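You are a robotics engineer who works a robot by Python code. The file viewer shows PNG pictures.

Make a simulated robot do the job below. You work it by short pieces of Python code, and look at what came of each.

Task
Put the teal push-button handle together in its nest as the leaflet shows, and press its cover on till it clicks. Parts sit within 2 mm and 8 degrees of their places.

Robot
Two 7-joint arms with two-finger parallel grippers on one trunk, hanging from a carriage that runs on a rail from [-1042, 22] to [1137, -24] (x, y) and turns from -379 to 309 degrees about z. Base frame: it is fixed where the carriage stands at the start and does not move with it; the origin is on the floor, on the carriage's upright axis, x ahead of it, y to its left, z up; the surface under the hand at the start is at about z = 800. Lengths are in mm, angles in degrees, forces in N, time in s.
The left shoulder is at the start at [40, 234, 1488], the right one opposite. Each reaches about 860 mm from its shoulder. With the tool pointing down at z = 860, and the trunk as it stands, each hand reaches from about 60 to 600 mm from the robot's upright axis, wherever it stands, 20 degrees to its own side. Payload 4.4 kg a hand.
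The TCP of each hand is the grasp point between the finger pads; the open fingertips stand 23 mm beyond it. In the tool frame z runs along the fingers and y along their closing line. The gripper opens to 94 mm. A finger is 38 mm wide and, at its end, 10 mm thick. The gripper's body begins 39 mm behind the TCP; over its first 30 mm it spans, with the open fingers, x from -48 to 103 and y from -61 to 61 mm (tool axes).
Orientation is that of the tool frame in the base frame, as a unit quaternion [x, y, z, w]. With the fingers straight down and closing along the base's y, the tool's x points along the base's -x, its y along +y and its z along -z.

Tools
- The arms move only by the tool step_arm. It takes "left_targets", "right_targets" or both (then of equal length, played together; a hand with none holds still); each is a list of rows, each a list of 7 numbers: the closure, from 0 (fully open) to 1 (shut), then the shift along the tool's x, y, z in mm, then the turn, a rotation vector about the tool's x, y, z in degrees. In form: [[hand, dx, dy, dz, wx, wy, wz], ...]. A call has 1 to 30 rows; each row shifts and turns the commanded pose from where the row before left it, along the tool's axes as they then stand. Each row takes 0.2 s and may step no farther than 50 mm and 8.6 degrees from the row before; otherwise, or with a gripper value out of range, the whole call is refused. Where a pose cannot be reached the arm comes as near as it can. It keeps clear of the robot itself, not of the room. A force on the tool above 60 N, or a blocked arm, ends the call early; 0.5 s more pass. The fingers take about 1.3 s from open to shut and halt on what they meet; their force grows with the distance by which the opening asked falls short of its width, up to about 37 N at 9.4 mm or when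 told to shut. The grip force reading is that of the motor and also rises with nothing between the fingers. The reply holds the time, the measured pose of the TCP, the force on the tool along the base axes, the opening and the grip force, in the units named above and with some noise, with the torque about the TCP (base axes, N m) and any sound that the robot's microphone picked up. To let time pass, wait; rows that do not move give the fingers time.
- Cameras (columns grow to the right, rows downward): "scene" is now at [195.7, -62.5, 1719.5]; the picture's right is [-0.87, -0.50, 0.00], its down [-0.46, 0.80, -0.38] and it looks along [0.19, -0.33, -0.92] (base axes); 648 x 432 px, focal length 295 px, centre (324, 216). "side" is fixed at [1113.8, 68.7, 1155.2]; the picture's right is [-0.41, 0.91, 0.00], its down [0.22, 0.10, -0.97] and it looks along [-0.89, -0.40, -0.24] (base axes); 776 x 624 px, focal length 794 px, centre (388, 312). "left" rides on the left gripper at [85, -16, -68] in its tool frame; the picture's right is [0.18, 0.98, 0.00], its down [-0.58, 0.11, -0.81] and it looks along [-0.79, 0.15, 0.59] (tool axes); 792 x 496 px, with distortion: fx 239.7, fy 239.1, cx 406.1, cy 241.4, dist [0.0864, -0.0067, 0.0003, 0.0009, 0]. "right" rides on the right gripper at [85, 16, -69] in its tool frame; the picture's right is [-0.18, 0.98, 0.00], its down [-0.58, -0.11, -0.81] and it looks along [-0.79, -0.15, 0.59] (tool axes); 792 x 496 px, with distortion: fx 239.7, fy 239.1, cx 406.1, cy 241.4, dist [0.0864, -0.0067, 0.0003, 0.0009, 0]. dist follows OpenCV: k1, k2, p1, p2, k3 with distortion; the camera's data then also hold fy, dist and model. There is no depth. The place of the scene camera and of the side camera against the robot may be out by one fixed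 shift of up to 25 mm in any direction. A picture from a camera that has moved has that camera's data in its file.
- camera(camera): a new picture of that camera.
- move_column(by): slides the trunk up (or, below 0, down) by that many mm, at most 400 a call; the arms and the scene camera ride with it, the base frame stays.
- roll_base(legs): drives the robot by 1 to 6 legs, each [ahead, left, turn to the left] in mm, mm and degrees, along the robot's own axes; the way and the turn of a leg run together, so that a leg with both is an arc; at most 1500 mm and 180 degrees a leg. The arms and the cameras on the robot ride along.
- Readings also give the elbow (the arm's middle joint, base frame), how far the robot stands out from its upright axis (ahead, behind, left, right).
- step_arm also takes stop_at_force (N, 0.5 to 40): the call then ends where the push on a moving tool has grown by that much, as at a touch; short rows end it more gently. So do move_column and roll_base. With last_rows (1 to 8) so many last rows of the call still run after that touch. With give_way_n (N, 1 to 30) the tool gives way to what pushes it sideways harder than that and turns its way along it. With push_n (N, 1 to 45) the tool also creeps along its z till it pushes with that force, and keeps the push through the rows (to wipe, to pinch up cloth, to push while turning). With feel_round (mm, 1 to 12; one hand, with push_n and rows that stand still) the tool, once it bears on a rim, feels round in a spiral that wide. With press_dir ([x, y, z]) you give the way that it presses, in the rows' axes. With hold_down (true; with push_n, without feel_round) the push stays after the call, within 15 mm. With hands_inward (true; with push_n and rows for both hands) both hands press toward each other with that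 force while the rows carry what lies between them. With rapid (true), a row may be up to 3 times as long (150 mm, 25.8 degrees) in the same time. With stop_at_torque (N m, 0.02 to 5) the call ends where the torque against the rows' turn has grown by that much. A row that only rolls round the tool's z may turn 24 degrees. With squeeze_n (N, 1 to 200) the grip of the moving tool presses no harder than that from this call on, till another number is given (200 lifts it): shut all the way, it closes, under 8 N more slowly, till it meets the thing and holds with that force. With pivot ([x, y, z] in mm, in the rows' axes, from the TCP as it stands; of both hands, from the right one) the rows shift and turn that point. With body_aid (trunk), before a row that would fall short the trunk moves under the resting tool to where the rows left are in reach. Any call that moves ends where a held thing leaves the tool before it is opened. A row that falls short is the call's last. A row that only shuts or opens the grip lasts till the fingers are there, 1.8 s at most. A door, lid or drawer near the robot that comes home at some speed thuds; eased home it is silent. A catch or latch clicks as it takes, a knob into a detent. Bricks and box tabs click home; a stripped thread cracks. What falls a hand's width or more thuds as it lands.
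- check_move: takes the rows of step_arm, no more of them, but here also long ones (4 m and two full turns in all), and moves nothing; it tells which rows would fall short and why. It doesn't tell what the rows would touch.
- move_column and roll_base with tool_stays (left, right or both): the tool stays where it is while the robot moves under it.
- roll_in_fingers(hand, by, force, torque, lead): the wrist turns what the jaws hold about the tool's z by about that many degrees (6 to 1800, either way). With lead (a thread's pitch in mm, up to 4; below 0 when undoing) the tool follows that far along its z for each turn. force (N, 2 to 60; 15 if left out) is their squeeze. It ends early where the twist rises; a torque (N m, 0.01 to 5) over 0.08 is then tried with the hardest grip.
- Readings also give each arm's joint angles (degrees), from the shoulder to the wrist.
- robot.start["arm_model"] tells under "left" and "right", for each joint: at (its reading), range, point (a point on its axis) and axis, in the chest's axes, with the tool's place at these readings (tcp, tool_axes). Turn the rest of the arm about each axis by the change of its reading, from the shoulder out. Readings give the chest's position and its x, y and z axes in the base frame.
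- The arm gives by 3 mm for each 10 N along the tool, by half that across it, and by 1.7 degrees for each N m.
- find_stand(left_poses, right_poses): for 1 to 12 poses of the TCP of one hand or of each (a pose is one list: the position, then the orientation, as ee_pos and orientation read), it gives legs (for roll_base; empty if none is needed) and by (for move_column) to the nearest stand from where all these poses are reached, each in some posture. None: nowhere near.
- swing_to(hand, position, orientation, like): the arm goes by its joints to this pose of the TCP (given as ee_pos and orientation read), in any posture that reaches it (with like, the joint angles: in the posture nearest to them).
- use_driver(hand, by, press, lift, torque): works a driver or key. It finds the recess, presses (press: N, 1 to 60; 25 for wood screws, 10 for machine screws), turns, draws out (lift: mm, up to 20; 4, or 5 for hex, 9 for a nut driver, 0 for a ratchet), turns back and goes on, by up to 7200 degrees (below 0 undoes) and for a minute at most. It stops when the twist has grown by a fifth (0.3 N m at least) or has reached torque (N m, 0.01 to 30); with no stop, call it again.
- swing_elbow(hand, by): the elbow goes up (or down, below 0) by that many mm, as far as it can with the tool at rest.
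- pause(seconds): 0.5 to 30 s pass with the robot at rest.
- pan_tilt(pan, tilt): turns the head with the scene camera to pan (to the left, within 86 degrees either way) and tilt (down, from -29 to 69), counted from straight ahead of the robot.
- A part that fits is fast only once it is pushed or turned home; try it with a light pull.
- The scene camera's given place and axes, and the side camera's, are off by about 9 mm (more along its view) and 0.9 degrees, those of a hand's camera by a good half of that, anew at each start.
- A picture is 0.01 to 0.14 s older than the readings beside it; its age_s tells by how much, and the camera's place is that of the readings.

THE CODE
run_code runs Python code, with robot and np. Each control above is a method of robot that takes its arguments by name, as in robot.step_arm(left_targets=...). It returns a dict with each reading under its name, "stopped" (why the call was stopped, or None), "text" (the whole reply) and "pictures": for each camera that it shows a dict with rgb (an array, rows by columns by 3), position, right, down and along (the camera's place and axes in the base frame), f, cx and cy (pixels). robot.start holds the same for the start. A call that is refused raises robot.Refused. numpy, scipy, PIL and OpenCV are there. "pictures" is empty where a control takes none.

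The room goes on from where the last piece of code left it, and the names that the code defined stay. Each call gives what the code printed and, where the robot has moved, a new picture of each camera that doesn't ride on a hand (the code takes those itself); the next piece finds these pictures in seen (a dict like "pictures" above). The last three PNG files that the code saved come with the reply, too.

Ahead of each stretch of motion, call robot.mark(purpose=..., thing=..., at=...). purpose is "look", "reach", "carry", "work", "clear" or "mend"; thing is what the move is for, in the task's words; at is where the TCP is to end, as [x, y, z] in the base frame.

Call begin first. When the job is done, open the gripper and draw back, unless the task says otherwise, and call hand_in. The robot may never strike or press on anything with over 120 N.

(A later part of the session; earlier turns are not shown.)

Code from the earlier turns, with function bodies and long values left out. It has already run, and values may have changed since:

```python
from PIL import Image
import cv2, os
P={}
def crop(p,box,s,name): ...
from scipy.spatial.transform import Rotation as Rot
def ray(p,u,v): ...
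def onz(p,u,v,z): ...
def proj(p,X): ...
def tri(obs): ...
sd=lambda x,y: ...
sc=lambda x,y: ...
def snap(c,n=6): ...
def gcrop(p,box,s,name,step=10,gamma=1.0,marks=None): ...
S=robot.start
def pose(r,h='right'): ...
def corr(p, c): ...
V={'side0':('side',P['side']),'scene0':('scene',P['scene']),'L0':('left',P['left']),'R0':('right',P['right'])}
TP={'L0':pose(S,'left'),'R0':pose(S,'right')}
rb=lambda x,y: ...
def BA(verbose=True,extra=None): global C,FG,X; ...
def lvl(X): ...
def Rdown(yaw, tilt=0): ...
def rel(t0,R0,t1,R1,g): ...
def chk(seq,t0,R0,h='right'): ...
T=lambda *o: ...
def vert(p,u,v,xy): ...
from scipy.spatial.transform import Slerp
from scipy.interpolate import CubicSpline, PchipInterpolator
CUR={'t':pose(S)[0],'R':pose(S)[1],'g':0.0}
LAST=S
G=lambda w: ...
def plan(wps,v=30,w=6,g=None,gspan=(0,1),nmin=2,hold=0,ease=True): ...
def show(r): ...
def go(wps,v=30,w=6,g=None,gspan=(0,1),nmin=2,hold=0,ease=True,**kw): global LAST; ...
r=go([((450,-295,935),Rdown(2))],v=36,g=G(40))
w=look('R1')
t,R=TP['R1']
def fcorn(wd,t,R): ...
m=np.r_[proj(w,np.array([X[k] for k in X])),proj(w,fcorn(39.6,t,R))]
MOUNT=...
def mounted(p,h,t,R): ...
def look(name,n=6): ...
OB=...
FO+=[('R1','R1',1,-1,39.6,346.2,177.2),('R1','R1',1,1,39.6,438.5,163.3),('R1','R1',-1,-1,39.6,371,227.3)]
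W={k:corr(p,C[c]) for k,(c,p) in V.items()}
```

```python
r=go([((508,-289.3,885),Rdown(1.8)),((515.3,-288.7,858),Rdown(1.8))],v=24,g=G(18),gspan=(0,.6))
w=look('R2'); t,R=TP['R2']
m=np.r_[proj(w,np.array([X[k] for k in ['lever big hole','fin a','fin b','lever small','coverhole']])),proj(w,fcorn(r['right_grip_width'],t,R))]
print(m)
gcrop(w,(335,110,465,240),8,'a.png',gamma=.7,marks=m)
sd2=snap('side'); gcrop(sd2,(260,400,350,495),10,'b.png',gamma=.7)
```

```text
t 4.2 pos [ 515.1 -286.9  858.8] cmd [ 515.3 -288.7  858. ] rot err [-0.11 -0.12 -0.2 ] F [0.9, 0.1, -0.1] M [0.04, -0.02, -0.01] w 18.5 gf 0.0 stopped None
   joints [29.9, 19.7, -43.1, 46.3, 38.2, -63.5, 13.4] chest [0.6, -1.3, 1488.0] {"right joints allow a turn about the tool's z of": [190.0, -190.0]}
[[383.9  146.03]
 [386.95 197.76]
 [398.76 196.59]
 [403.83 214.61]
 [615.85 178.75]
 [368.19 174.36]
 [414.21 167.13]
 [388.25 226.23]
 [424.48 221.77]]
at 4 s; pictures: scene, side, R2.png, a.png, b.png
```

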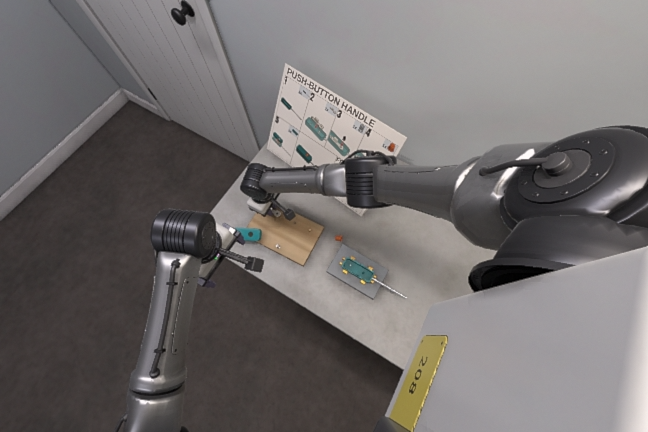

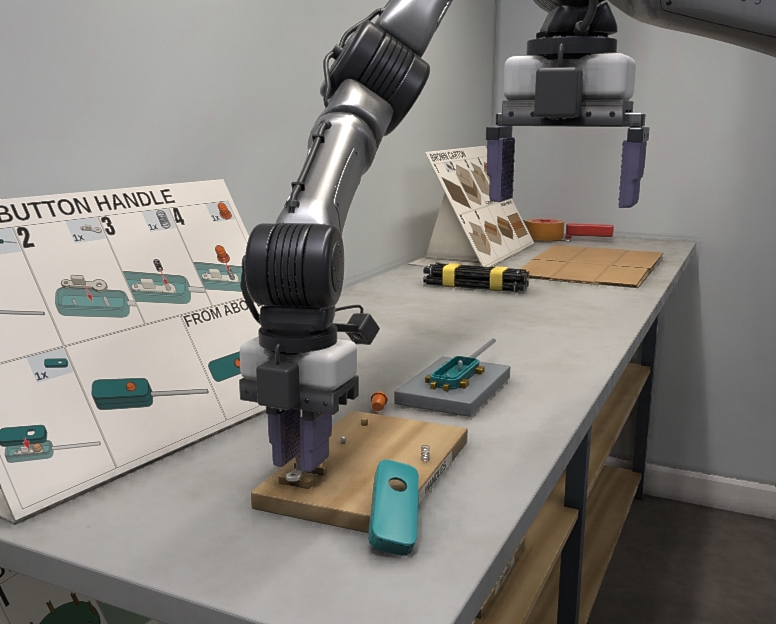

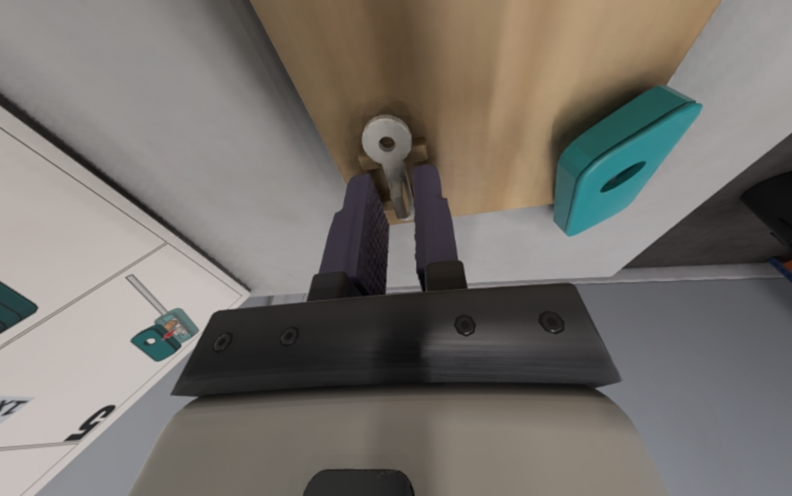

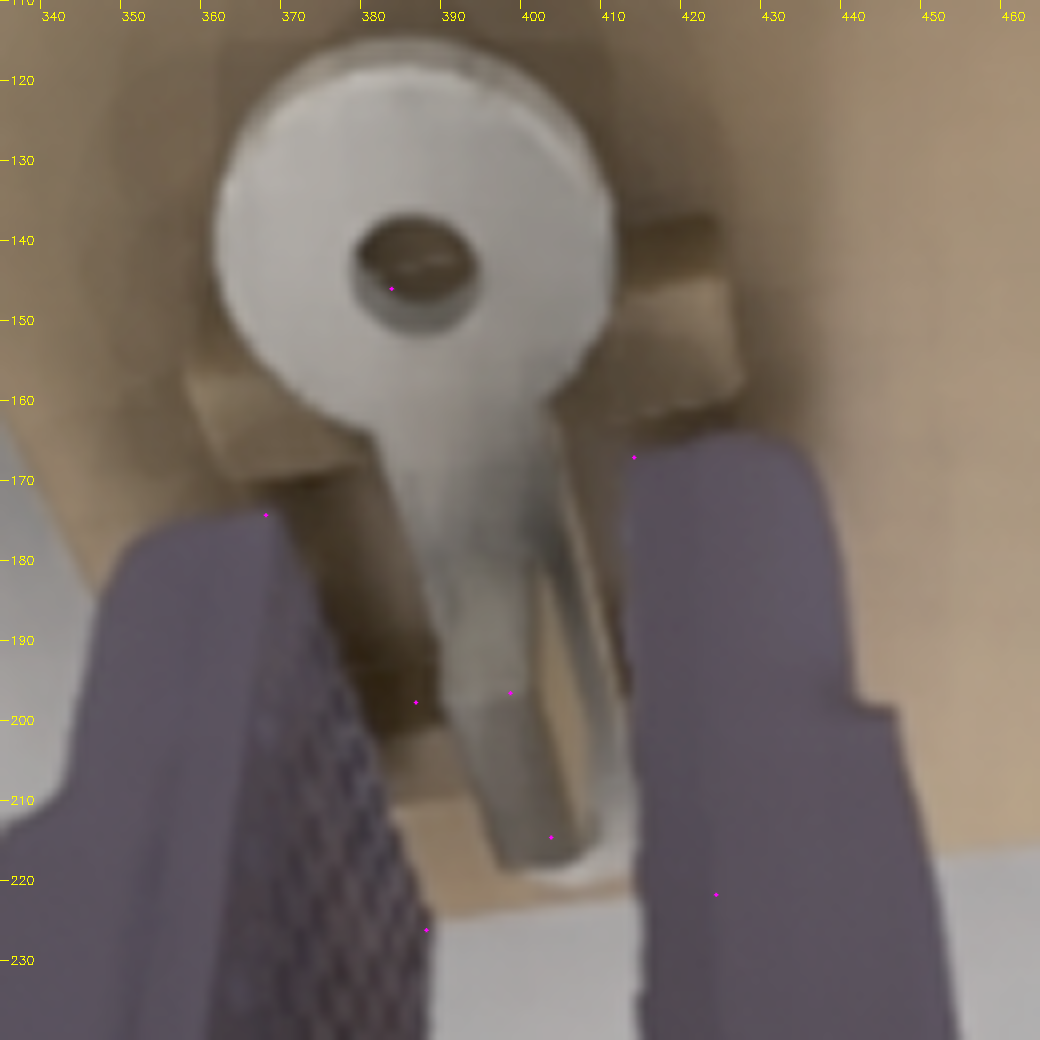

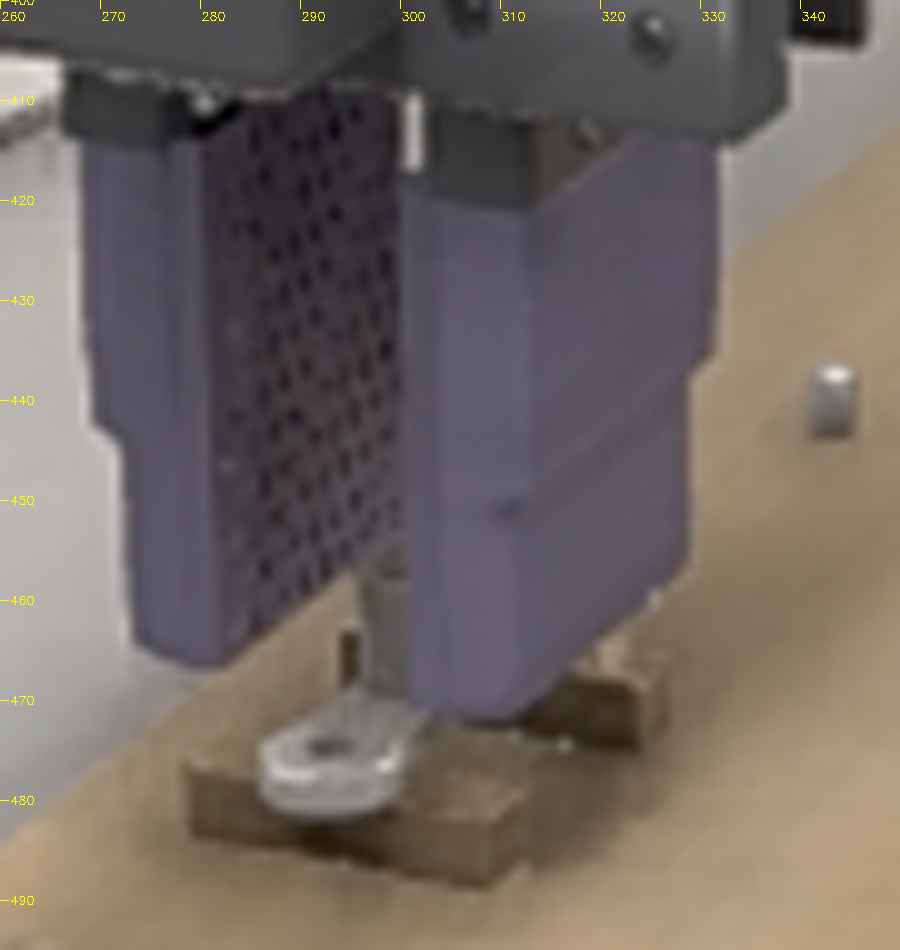

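```python
p=snap('right',2)
t,R=TP['R2']
print(p['position'],p['along'].tolist(),'rel reading',R.T@(p['position']-t),'rel cmd',CUR['R'].T@(p['position']-CUR['t']))
print((CUR['R'].T@np.c_[p['right'],p['down'],p['along']]).T.round(4).tolist())
print((R.T@np.c_[p['right'],p['down'],p['along']]).T.round(4).tolist())
print(r['right_orientation'])
for nm,q in [('raw',p),('cmd',mounted(p,'right',CUR['t'],CUR['R'])),('read',V['R2'][1])]:
    print(nm,proj(corr(q,C['right']),np.array([X[k] for k in ['lever big hole','fin a','fin b','coverhole']])).ravel())
def fk(r,h='right'):
    m=S['arm_model'][h]; t=np.array(m['tcp'],float); R=np.array(m['tool_axes'],float).T
    for j in range(6,-1,-1):
        Q=Rot.from_rotvec(np.radians(r[h+'_joint angles'][j]-m['at'][j])*np.array(m['axis'][j])).as_matrix(); pt=np.array(m['point'][j])
        t=pt+Q@(t-pt); R=Q@R
    return t+np.array(r['chest position']),R
print(fk(r))
gcrop(w,(540,75,715,245),6,'a.png',gamma=.8)
```

```text
[ 430.8 -273.5  926.4] [0.7974, -0.126, -0.5902] rel reading [ 83.76  15.62 -67.8 ] rel cmd [ 83.98  17.85 -68.4 ]
[[-0.1874, 0.9823, -0.0006], [-0.5797, -0.1111, -0.8072], [-0.793, -0.151, 0.5902]]
[[-0.1841, 0.9829, -0.0022], [-0.5817, -0.1107, -0.8058], [-0.7924, -0.1471, 0.5921]]
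[-0.014, 1.0, -0.001, 0.001]
raw [388.42 141.99 391.2  194.81 403.23 193.57 624.09 175.02]
cmd [387.87 146.16 390.54 198.24 402.48 197.07 620.93 179.38]
read [383.9  146.03 386.95 197.76 398.76 196.59 615.85 178.75]
(array([ 515.92, -287.75,  858.65]), array([[-1.  , -0.03,  0.  ],
       [-0.03,  1.  ,  0.  ],
       [-0.  ,  0.  , -1.  ]]))
at 4 s; pictures: a.png
```

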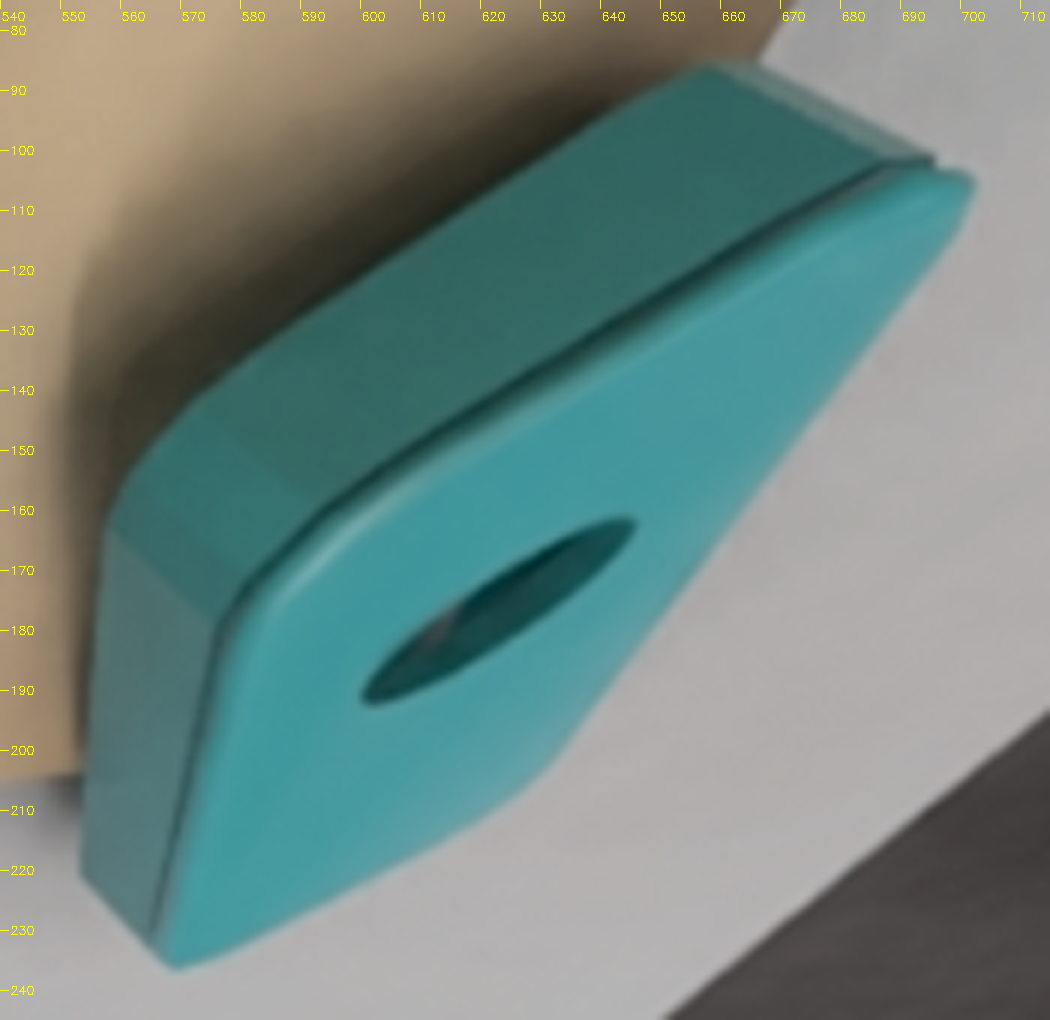

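```python
RAW={'R0':P['right'],'R2':dict(p,rgb=V['R2'][1]['rgb'])}; CMD={'R0':pose(S),'R1':(np.array([450,-295,935.]),Rdown(2)),'R2':(CUR['t'].copy(),CUR['R'].copy())}
def look(name,n=6):
    p=snap('right',n); TP[name]=pose(LAST); RAW[name]=p; CMD[name]=(CUR['t'].copy(),CUR['R'].copy())
    V[name]=('right',mounted(p,'right',*TP[name])); t,R=TP[name]
    print(name,'raw rel reading',R.T@(p['position']-t),'rel cmd',CUR['R'].T@(p['position']-CUR['t']))
    W[name]=corr(V[name][1],C['right']); Image.fromarray(p['rgb']).save(name+'.png'); return W[name]
robot.mark(purpose='reach',thing='lever',at=[515.3,-288.7,858])
r=robot.step_arm(right_targets=[[1,0,0,0,0,0,0]],squeeze_n=15); LAST=r; CUR['g']=1.0; show(r)
w=look('R3')
gcrop(w,(335,110,465,240),8,'a.png',gamma=.7)
```

```text
t 5.7 pos [ 515.1 -287.   858.7] cmd [ 515.3 -288.7  858. ] rot err [-0.11 -0.12 -0.2 ] F [-0.6, 0.2, -0.5] M [0.0, -0.02, -0.03] w 5.2 gf 16.0 stopped None
   joints [29.9, 19.7, -43.1, 46.3, 38.2, -63.5, 13.4] chest [0.6, -1.3, 1488.0] {'left_mean force': [0.36, 0.07, -0.4], 'right_mean force': [0.03, 0.29, 0.08], "right joints allow a turn about the tool's z of": [190.0, -190.0]}
R3 raw rel reading [ 83.86  15.72 -67.8 ] rel cmd [ 84.08  17.85 -68.3 ]
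at 6 s; pictures: scene, side, R3.png, a.png
```

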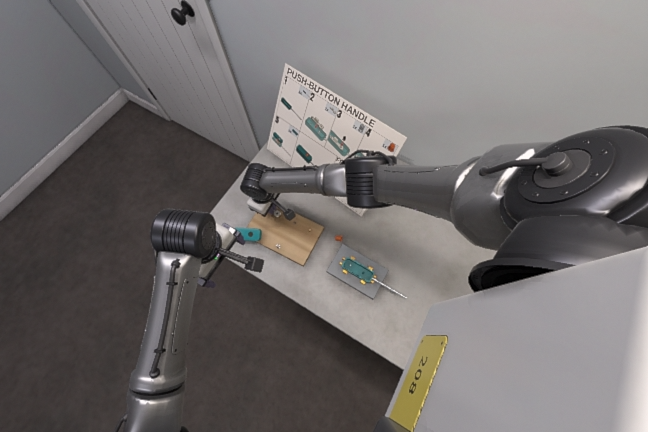

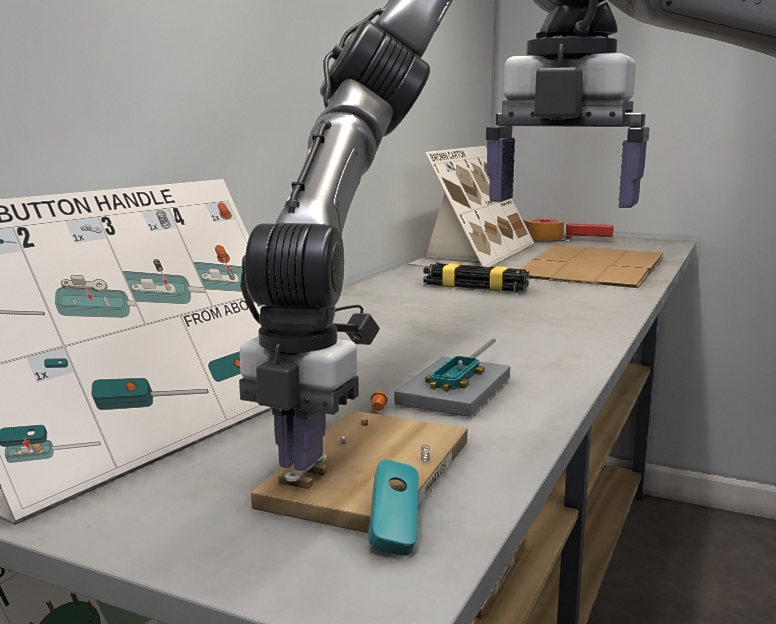

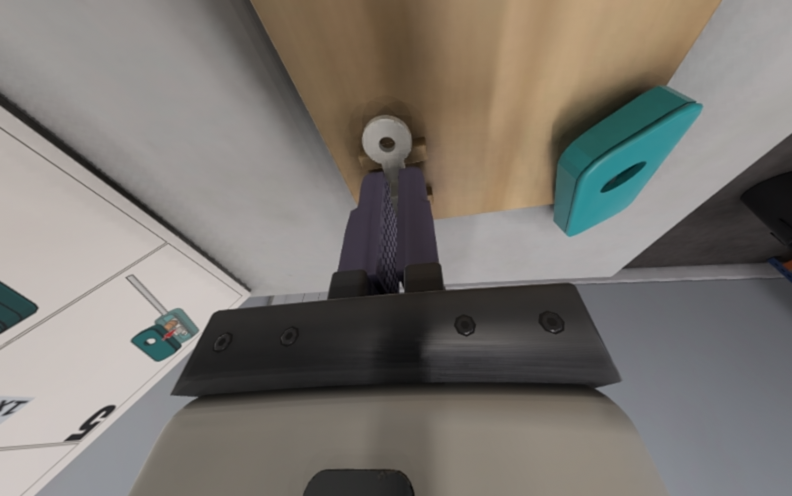

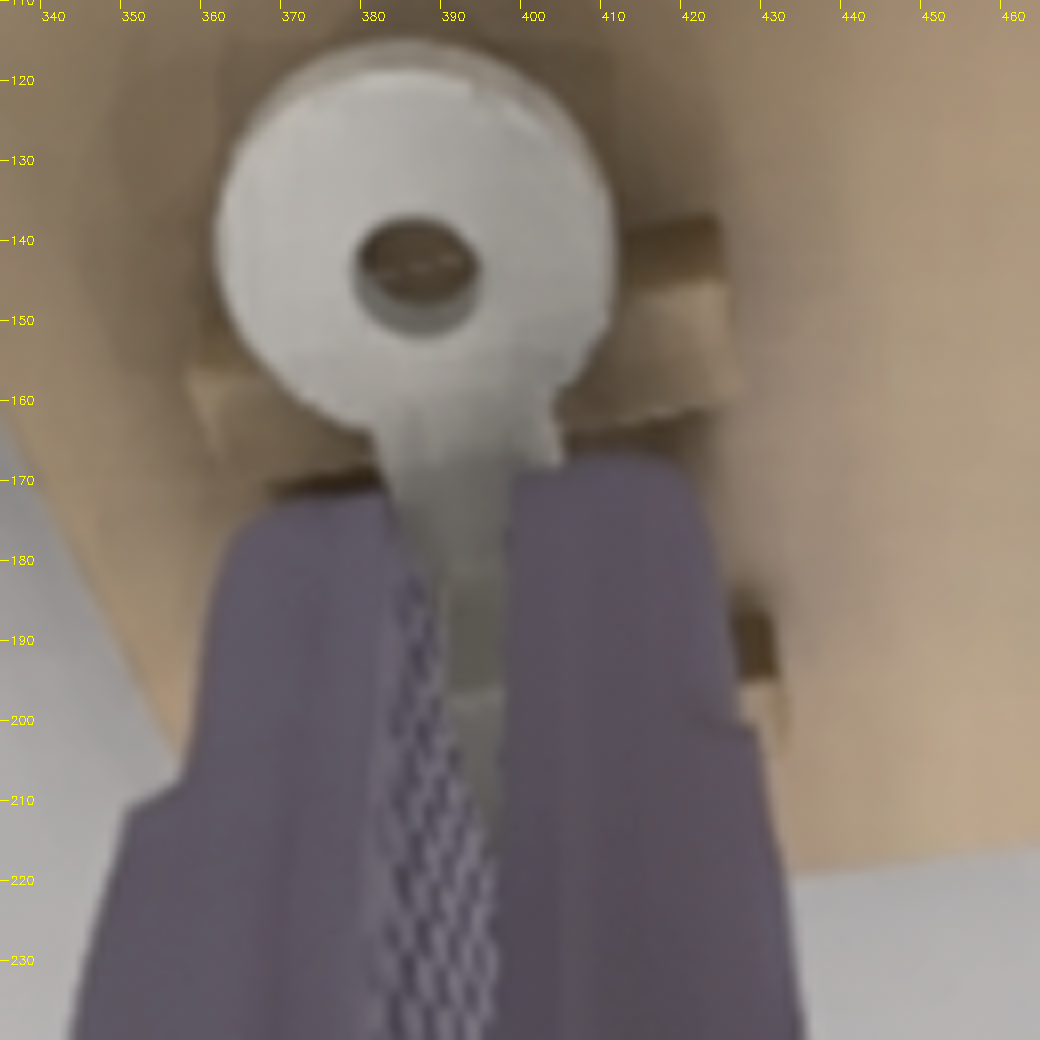

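```python
t,R=TP['R1']; q=dict(V['R1'][1]); q['position']=t+R@np.array([85.12,17.8,-68.06])
M=MOUNT['right'][1]; a0=M[:,2]/np.linalg.norm(M[:,2]); a1=np.array([-0.793,-0.1465,0.5914]); a1/=np.linalg.norm(a1)
Q=Rot.from_rotvec(np.cross(a0,a1)).as_matrix(); q['right'],q['down'],q['along']=(R@Q@M).T; RAW['R1']=q
READ=dict(TP); RAW['L0']=P['left']
OB+=[('R2','lever big hole',386.9,144.4,.3),('R2','fin a',390.3,198.5,.6),('R2','fin b',402,197,.6),('R2','coverhole',623,176.8,.6)]
FO+=[('R2','R2',1,-1,18.5,369,173.3),('R2','R2',1,1,18.5,413,166.3),('R2','R2',-1,-1,18.5,388.8,225.3),('side0','R2',-1,-1,18.5,281.5,467),('side0','R2',-1,1,18.5,301,471.3)]
def ortho(M):
    U,_,Vt=np.linalg.svd(M); return U@Vt
MG={'right':(np.array([85.,16,-69]),ortho(np.array([[-0.1842,0.9829,0],[-0.5807,-0.1088,-0.8068],[-0.793,-0.1486,0.5908]]).T)),
    'left':(np.array([85.,-16,-68]),ortho(np.array([[0.1842,0.9829,0],[-0.5807,0.1088,-0.8068],[-0.793,0.1486,0.5908]]).T))}
def toolfrom(p,h='right'):
    m,M=MG[h]; R=ortho(np.c_[p['right'],p['down'],p['along']])@M.T
    return p['position']-R@m,R
MOUNT=MG
for hyp in ['read','cmd','raw']:
    for k in ['L0','R0','R1','R2']:
        h=V[k][0]
        TP[k]=READ[k] if hyp=='read' or (hyp=='cmd' and k=='L0') else CMD[k] if hyp=='cmd' else toolfrom(RAW[k],h)
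        V[k]=(h,mounted(RAW[k],h,*TP[k]))
    s=BA(verbose=(hyp=='raw'),extra=lvl); print(hyp,s.cost,C['right'])
for k in ['R0','R1','R2']: print(k,TP[k][0],READ[k][0],CMD[k][0],np.degrees(Rot.from_matrix(TP[k][1]@CMD[k][1].T).as_rotvec()))
```

```text
read 35.332440575351185 [ 0.17  0.67  0.28  1.75 -2.09  3.59]
cmd 34.34467108175123 [ 0.52  0.14  0.23  2.92 -1.33  3.41]
side [-0.65  0.11 -0.16 -2.47  0.8   7.64] [0.14 0.15 0.08 1.97 1.9  1.28]
scene [-0.66  0.26  0.43  1.23 24.32  8.57] [0.6  0.45 0.27 7.54 9.89 6.71]
left [-0.82  0.17 -0.02  2.32  0.49  2.48] [0.15 0.14 0.12 0.37 0.55 0.66]
right [-0.24 -0.09  0.14  3.46 -2.75  2.43] [0.09 0.09 0.13 0.23 0.48 0.6 ]
finger [-0.54  1.05 -0.15]
board c1 [ 556.86 -316.32  815.34] [0.64 0.49 0.76]
board c2 [ 338.19 -323.15  815.23] [0.77 0.79 0.77]
board c3 [ 333.42 -185.8   815.21] [0.84 0.78 0.79]
button [ 280.76 -315.11  808.8 ] [2.51 1.48 1.56]
coverhole [ 520.67 -187.12  833.51] [0.47 0.36 0.68]
fin a [ 507.3  -289.55  841.61] [0.43 0.25 0.69]
fin b [ 507.08 -283.97  841.83] [0.42 0.24 0.68]
lever big hole [ 488.94 -287.42  828.78] [0.39 0.2  0.76]
lever small [ 533.62 -286.07  828.71] [0.57 0.51 0.87]
nest1 [ 259.71 -303.37  816.3 ] [2.41 1.43 1.32]
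nest2 [ 261.72 -204.86  816.34] [2.41 1.2  1.32]
nest3 [ 106.16 -199.7   816.3 ] [3.19 1.49 1.34]
nest4 [ 101.77 -298.86  816.3 ] [3.21 1.72 1.34]
peg [ 371.48 -291.45  821.75] [0.85 0.72 1.  ]
pin [ 426.14 -289.25  822.68] [0.42 0.35 0.86]
rodend [  23.68 -246.95  826.34] [4.07 1.88 2.05]
smallpin [ 208.33 -252.58  829.45] [2.78 1.43 1.59]
spring top [ 428.86 -197.23  830.17] [0.49 0.47 0.82]
  res R0 ('R0', -1, 1) [-0.35 -1.56]
raw 27.254562297082014 [-0.24 -0.09  0.14  3.46 -2.75  2.43]
R0 [ 315.03 -394.12 1056.  ] [ 315.8 -396.8 1057.7] [ 315.8 -396.8 1057.7] [ 0.04 -0.03 -0.  ]
R1 [ 450.   -292.27  933.3 ] [ 450.2 -294.3  934.3] [ 450. -295.  935.] [0.1  0.25 0.02]
R2 [ 516.27 -287.07  857.46] [ 515.1 -286.9  858.8] [ 515.3 -288.7  858. ] [ 0.03 -0.05 -0.19]
at 6 s; pictures: none, as the robot has not moved
```

```python
W={k:corr(p,C[c]) for k,(c,p) in V.items()}
def look(name,n=6):
    p=snap('right',n); READ[name]=pose(LAST); RAW[name]=p; CMD[name]=(CUR['t'].copy(),CUR['R'].copy())
    TP[name]=toolfrom(p); V[name]=('right',mounted(p,'right',*TP[name]))
    print(name,'true',TP[name][0],'true-cmd',TP[name][0]-CUR['t'],'rot',np.degrees(Rot.from_matrix(TP[name][1]@CUR['R'].T).as_rotvec()))
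    W[name]=corr(V[name][1],C['right']); Image.fromarray(p['rgb']).save(name+'.png'); return W[name]
t,R=toolfrom(RAW['R3']); print(t); HB=R.T@(X['lever big hole']-t); HS=R.T@(X['lever small']-t); print(HB,HS)
robot.mark(purpose='carry',thing='lever',at=[190,-253,856])
r=go([((513,-288.5,882),Rdown(1.8)),((470,-283,900),Rdown(1.3)),((260,-259,900),Rdown(-1.2)),((204,-254,892),Rdown(-1.6))],v=32)
w=look('R4')
```

```text
[ 516.18 -287.08  857.37]
[27.26  0.41 28.56] [-17.44   0.5   28.67]
t 8.7 pos [ 203.4 -251.8  892.3] cmd [ 204. -254.  892.] rot err [ 0.11 -0.23 -0.23] F [-0.6, 0.6, 0.3] M [-0.02, 0.01, -0.03] w 5.2 gf 16.3 stopped None
   joints [-12.8, 41.0, -43.5, 107.9, 19.3, -69.5, 49.6] chest [0.6, -1.3, 1488.4] {"right joints allow a turn about the tool's z of": [180.0, -290.0]}
R4 true [ 203.7  -250.47  890.72] true-cmd [-0.3   3.53 -1.28] rot [ 0.2  -0.19 -0.16]
at 9 s; pictures: scene, side, R4.png
```

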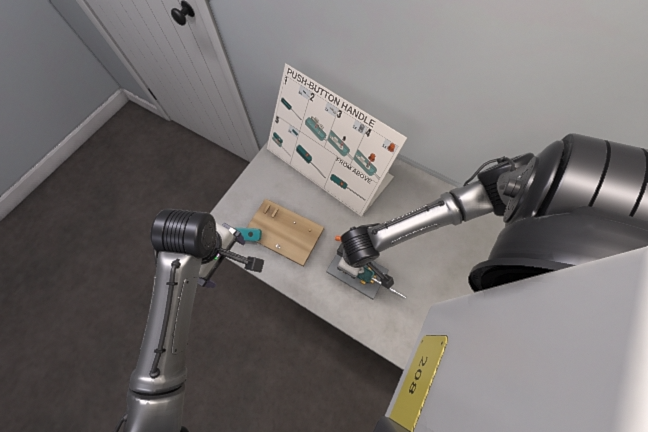

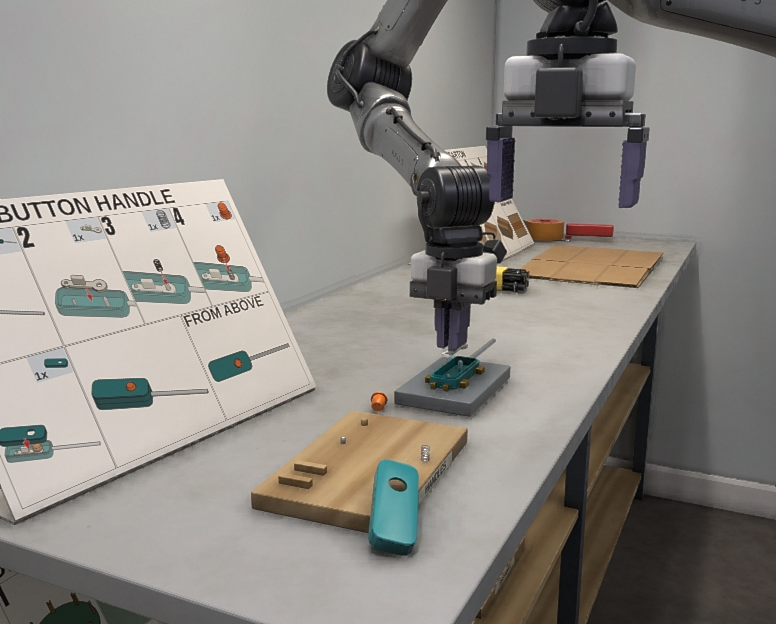

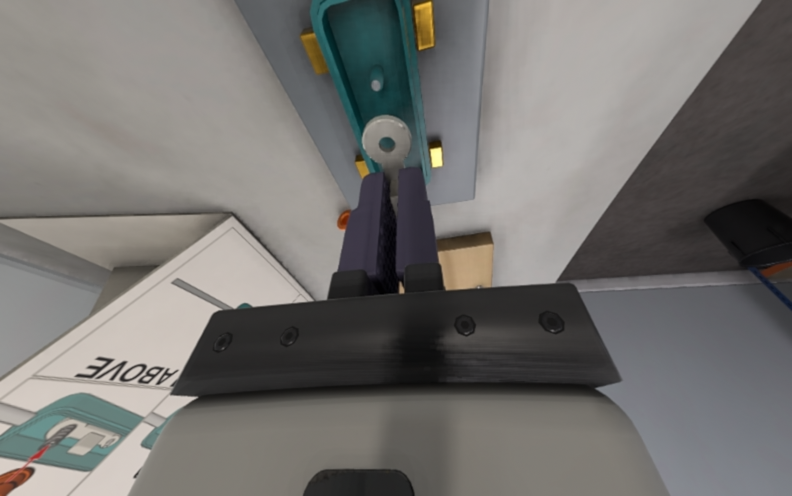

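```python
gcrop(w,(290,0,460,130),8,'a.png',gamma=.7)
gcrop(w,(320,110,500,260),7,'b.png',gamma=.7)
sd4=snap('side'); gcrop(sd4,(420,325,495,395),14,'c.png',gamma=.7,step=5)
```

```text
at 9 s; pictures: a.png, b.png, c.png
```

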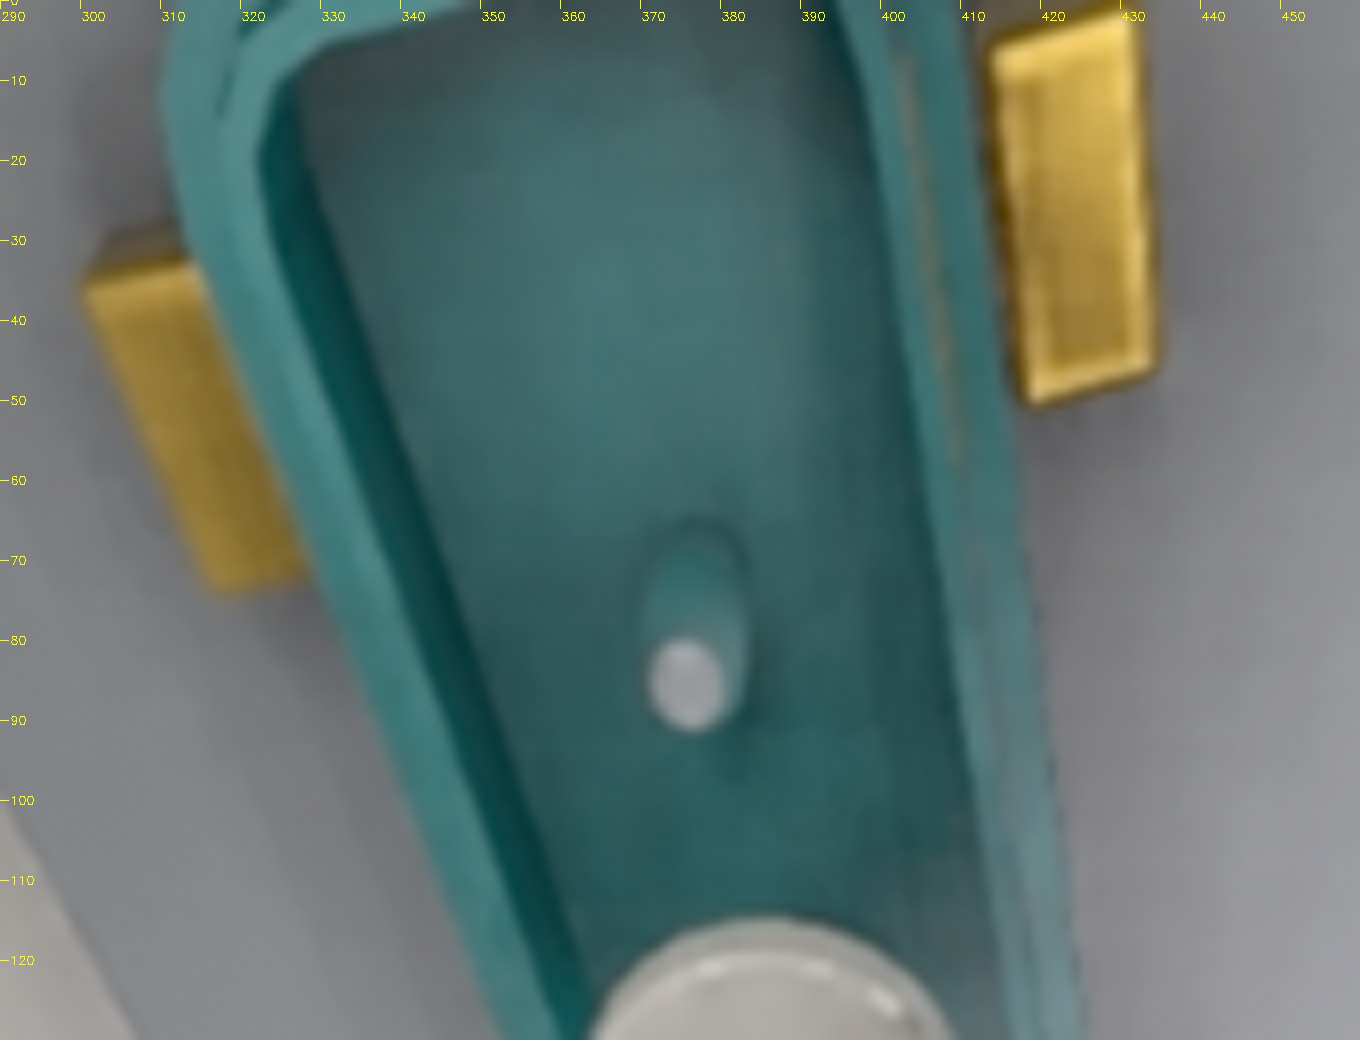

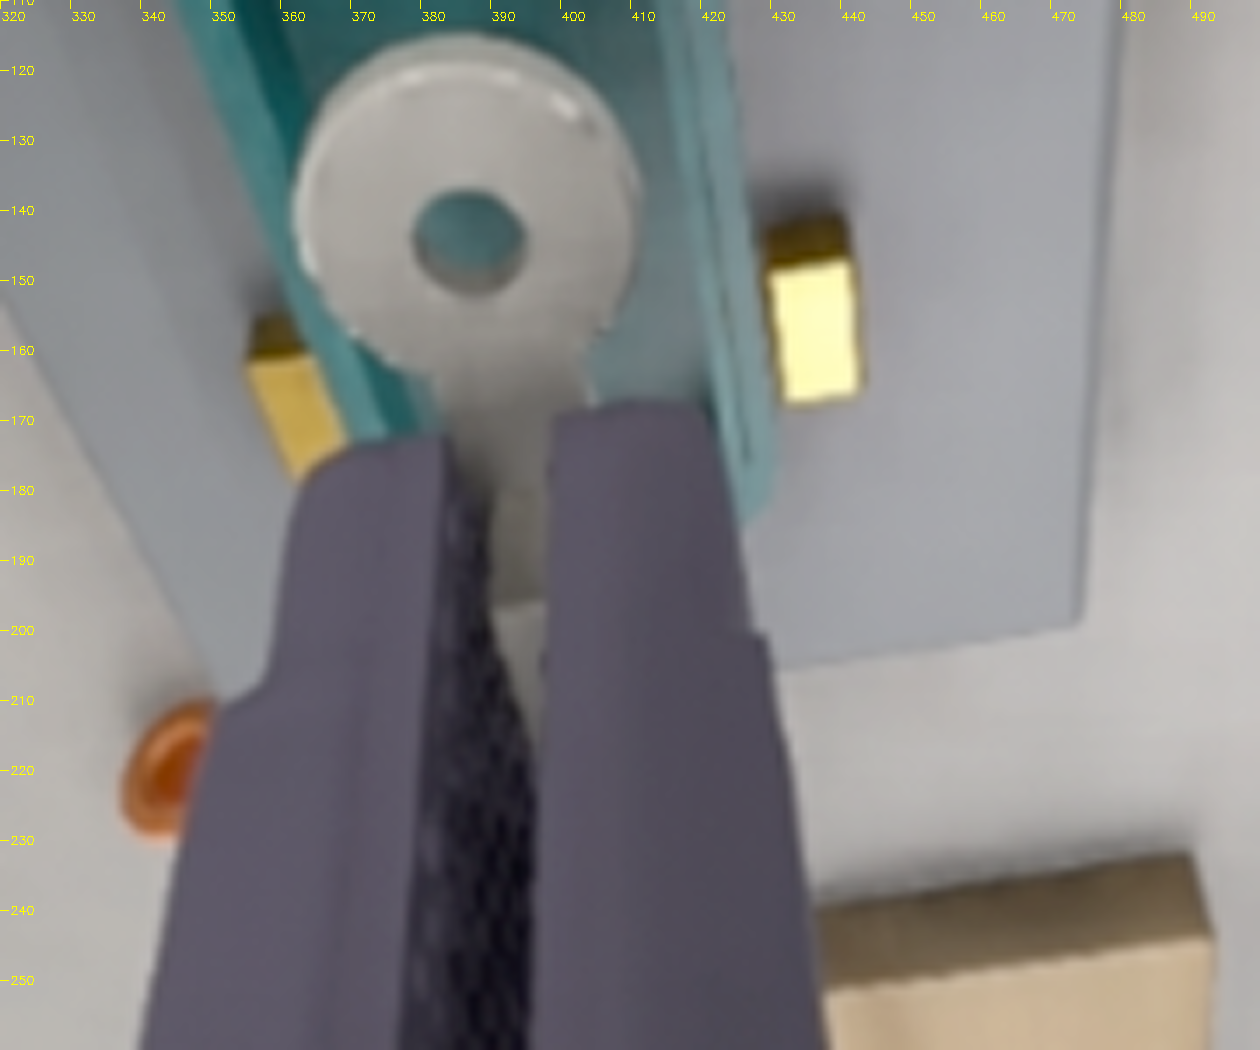

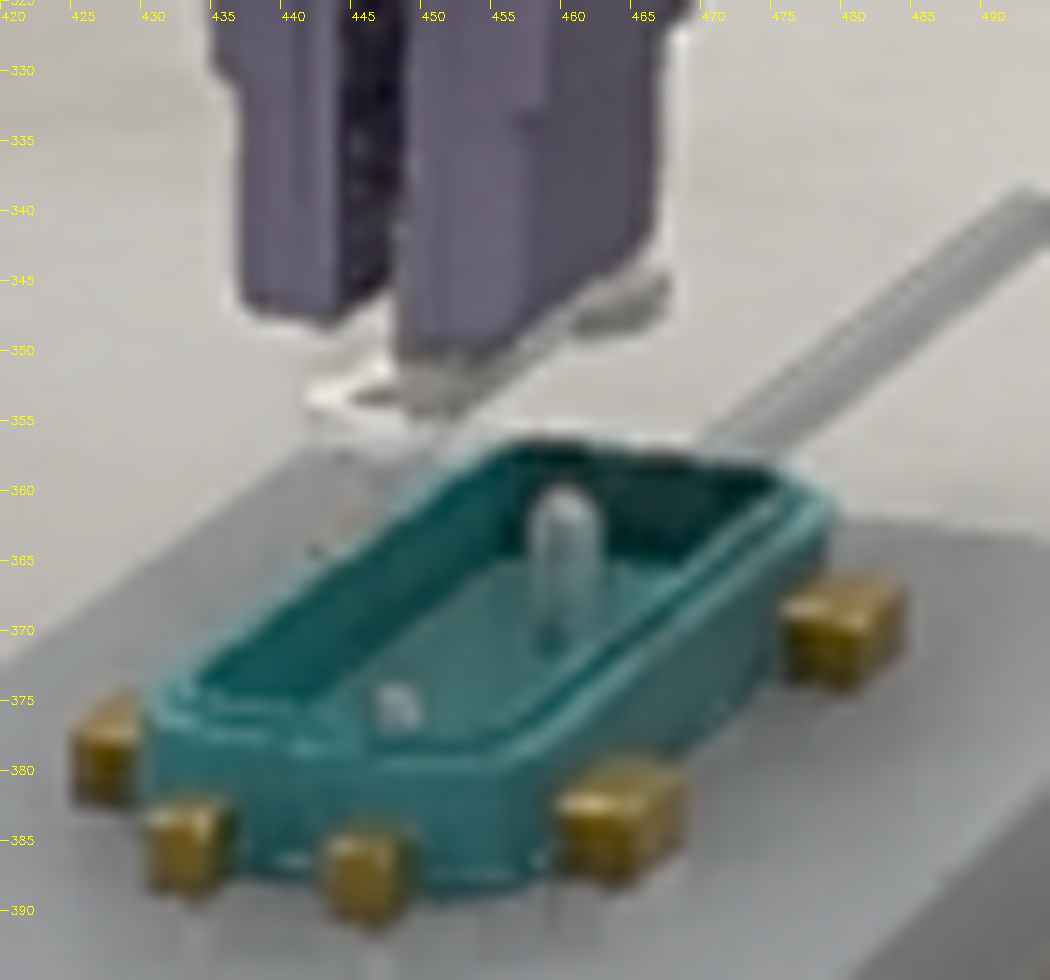

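```python
OB+=[('R4','bigpin',375.8,85.6,.3),('side0','bigpin',460.2,360.5,.5),('R4','nest2',474.3,198.7,.5),('R4','board c3',493.3,243.8,.6)]
FO+=[('side0','R4',-1,-1,5.2,444,348.3),('side0','R4',-1,1,5.2,448.7,350.3),('R4','R4',1,-1,5.2,383.6,171.8),('R4','R4',1,1,5.2,398.6,169.4)]
s=BA(extra=lvl); W={k:corr(p,C[c]) for k,(c,p) in V.items()}
def ortho_view(p,x0,x1,y0,y1,z,s,name,gamma=.7,step=10,marks=None):
    xs=x0+(np.arange(int((x1-x0)*s))+.5)/s; ys=y1-(np.arange(int((y1-y0)*s))+.5)/s
    gx,gy=np.meshgrid(xs,ys); uv=proj(p,np.c_[gx.ravel(),gy.ravel(),np.full(gx.size,z)])-.5
    im=cv2.remap(p['rgb'],uv[:,0].reshape(gx.shape).astype('f4'),uv[:,1].reshape(gx.shape).astype('f4'),cv2.INTER_CUBIC)
    im=((im/255.)**gamma*255).astype(np.uint8)
    for x in range(int(np.ceil(x0/step))*step,int(x1),step):
        u=int((x-x0)*s); cv2.line(im,(u,0),(u,8),(255,255,0),1); cv2.putText(im,str(x),(u+1,20),0,0.4,(255,255,0),1)
    for y in range(int(np.ceil(y0/step))*step,int(y1),step):
        u=int((y1-y)*s); cv2.line(im,(0,u),(8,u),(255,255,0),1); cv2.putText(im,str(y),(10,u+4),0,0.4,(255,255,0),1)
    if marks is not None:
        for m in marks: cv2.circle(im,(int((m[0]-x0)*s),int((y1-m[1])*s)),2,(255,0,255),-1)
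    Image.fromarray(im).save(name); return im
ortho_view(W['R4'],125,245,-285,-220,831.5,11,'a.png',marks=[X['bigpin'],X['smallpin']]);
w=W['R4']; t,R=TP['R4']
print('pin base',onz(w,376.8,72.5,820),onz(w,376.8,72.5,819),'side',vert(W['side0'],460.2,370.6,X['bigpin'][:2]))
print('small',onz(W['side0'],448.2,374.6,829.5),onz(W['side0'],448.2,374.6,830.5))
# hole in the tool frame
def intool(p,tp,u,v,z):
    o,d=ray(p,u,v); t,R=tp; o=R.T@(o-t); d=R.T@d; return o+d*(z-o[2])/d[2]
HB=TP['R2'][1].T@(X['lever big hole']-TP['R2'][0]); print(HB,intool(w,TP['R4'],387,144.6,HB[2]))
```

```text
side [-0.56  0.08 -0.18 -2.06  1.94  8.06] [0.11 0.09 0.08 1.27 1.64 1.15]
scene [-0.66  0.27  0.42  0.62 24.33 11.13] [0.6  0.45 0.24 7.46 9.78 5.31]
left [-0.8   0.15 -0.03  2.38  0.51  2.64] [0.15 0.14 0.12 0.37 0.55 0.63]
right [-0.25 -0.07  0.15  3.38 -2.78  2.54] [0.09 0.09 0.12 0.22 0.47 0.55]
finger [-0.57  0.98 -0.16]
bigpin [ 164.5  -251.78  835.92] [0.4  0.25 0.96]
board c1 [ 556.7  -316.23  815.62] [0.62 0.48 0.71]
board c2 [ 338.18 -323.18  815.56] [0.74 0.74 0.7 ]
board c3 [ 333.48 -185.84  815.56] [0.67 0.49 0.7 ]
button [ 281.36 -314.96  809.58] [2.28 1.32 1.43]
coverhole [ 520.63 -187.21  833.58] [0.45 0.35 0.68]
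fin a [ 507.19 -289.54  841.75] [0.41 0.24 0.68]
fin b [ 506.98 -283.96  841.97] [0.41 0.24 0.67]
lever big hole [ 488.85 -287.41  828.98] [0.38 0.19 0.75]
lever small [ 533.5  -286.06  828.86] [0.56 0.51 0.86]
nest1 [ 260.69 -303.09  817.41] [1.9  1.16 0.86]
nest2 [ 263.19 -204.94  817.45] [0.8  0.39 0.84]
nest3 [ 107.34 -199.75  817.41] [2.41 1.13 0.9 ]
nest4 [ 102.96 -298.72  817.41] [2.46 1.32 0.9 ]
peg [ 371.45 -291.5   822.12] [0.82 0.68 0.96]
pin [ 426.1  -289.24  822.98] [0.4  0.34 0.84]
rodend [  25.26 -246.88  827.65] [3.26 1.45 1.72]
smallpin [ 209.15 -252.53  830.33] [2.4  1.21 1.42]
spring top [ 428.82 -197.37  830.42] [0.46 0.45 0.8 ]
  res R0 coverhole [-1.03  0.65]
  res R0 ('R0', -1, 1) [-0.36 -1.59]
  res side0 ('R4', -1, 1) [ 0.25 -1.19]
pin base [ 165.36 -252.59  820.  ] [ 165.69 -252.77  819.  ] side [ 164.4  -251.46  822.07]
small [ 207.11 -252.92  829.5 ] [ 209.91 -251.94  830.5 ]
[27.45  0.42 28.46] [27.35  0.37 28.46]
at 9 s; pictures: a.png
```

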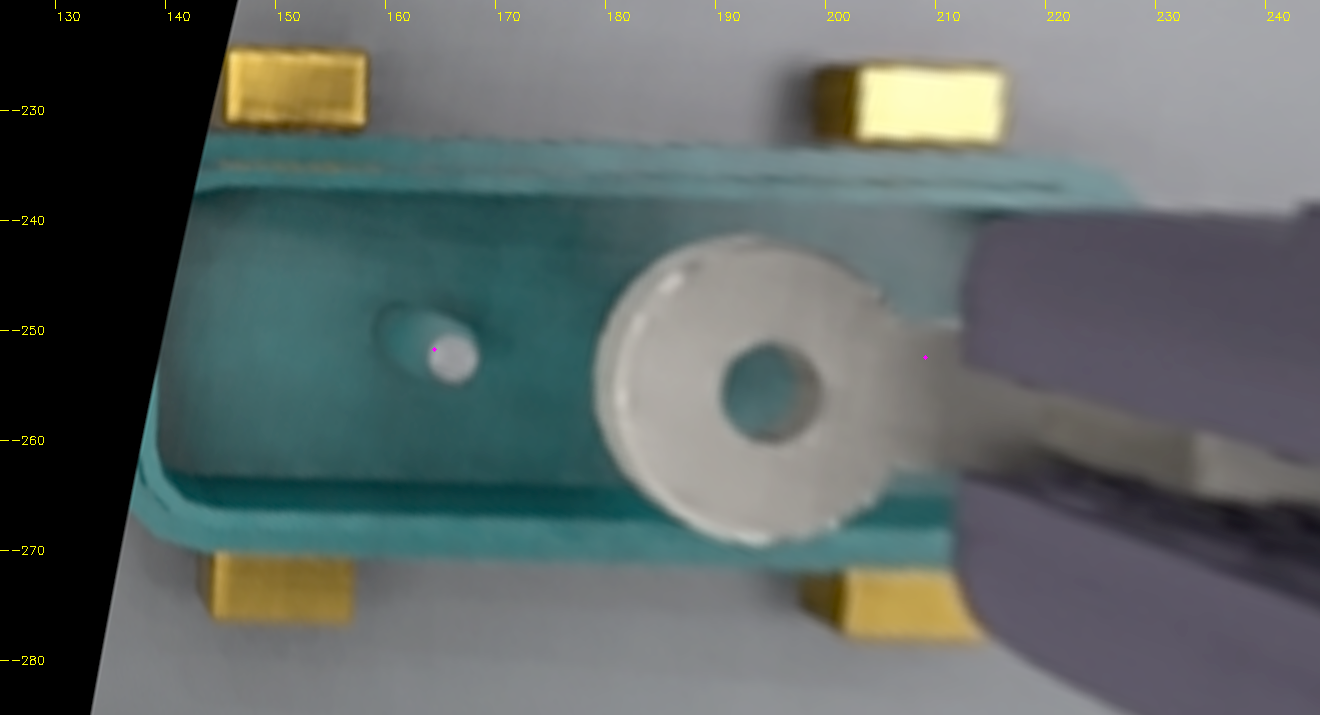

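```python
def off(name):
    return TP[name][0]-CMD[name][0], TP[name][1]@CMD[name][1].T
def tocmd(t,R,name):
    d,Q=off(name); return np.array(t,float)-d, Q.T@R
Rn=Rdown(-1.65)
tt=np.array([164.5,-251.8,0])-Rn@np.array([27.4,0.4,0]); tt[2]=870.5
r=go([tocmd(tt,Rn,'R4')],v=8)
w=look('R5'); print(tt)
m=proj(w,np.array([X['bigpin'],TP['R5'][0]+TP['R5'][1]@np.array([27.4,.4,28.46]),TP['R5'][0]+TP['R5'][1]@np.array([27.4,.4,32])])); print(m)
gcrop(w,(350,105,430,185),13,'a.png',gamma=.8,marks=m,step=5)
sd4=snap('side'); gcrop(sd4,(420,325,495,395),14,'c.png',gamma=.7,step=5)
```

```text
t 10.1 pos [ 192.3 -255.7  873.2] cmd [ 192.18 -256.52  871.78] rot err [ 0.2   0.04 -0.  ] F [0.0, -0.7, -0.8] M [0.05, 0.04, -0.01] w 5.2 gf 15.9 stopped None
   joints [-12.9, 40.7, -44.9, 104.4, 18.7, -66.5, 49.8] chest [0.5, -1.4, 1487.7] {"right joints allow a turn about the tool's z of": [180.0, -290.0]}
R5 true [ 192.43 -256.38  869.95] true-cmd [ 0.25  0.14 -1.84] rot [ 0.03  0.16 -0.33]
[ 191.88 -252.99  870.5 ]
[[395.   134.36]
 [387.04 144.47]
 [387.38 139.65]]
at 10 s; pictures: scene, side, R5.png, a.png, c.png
```

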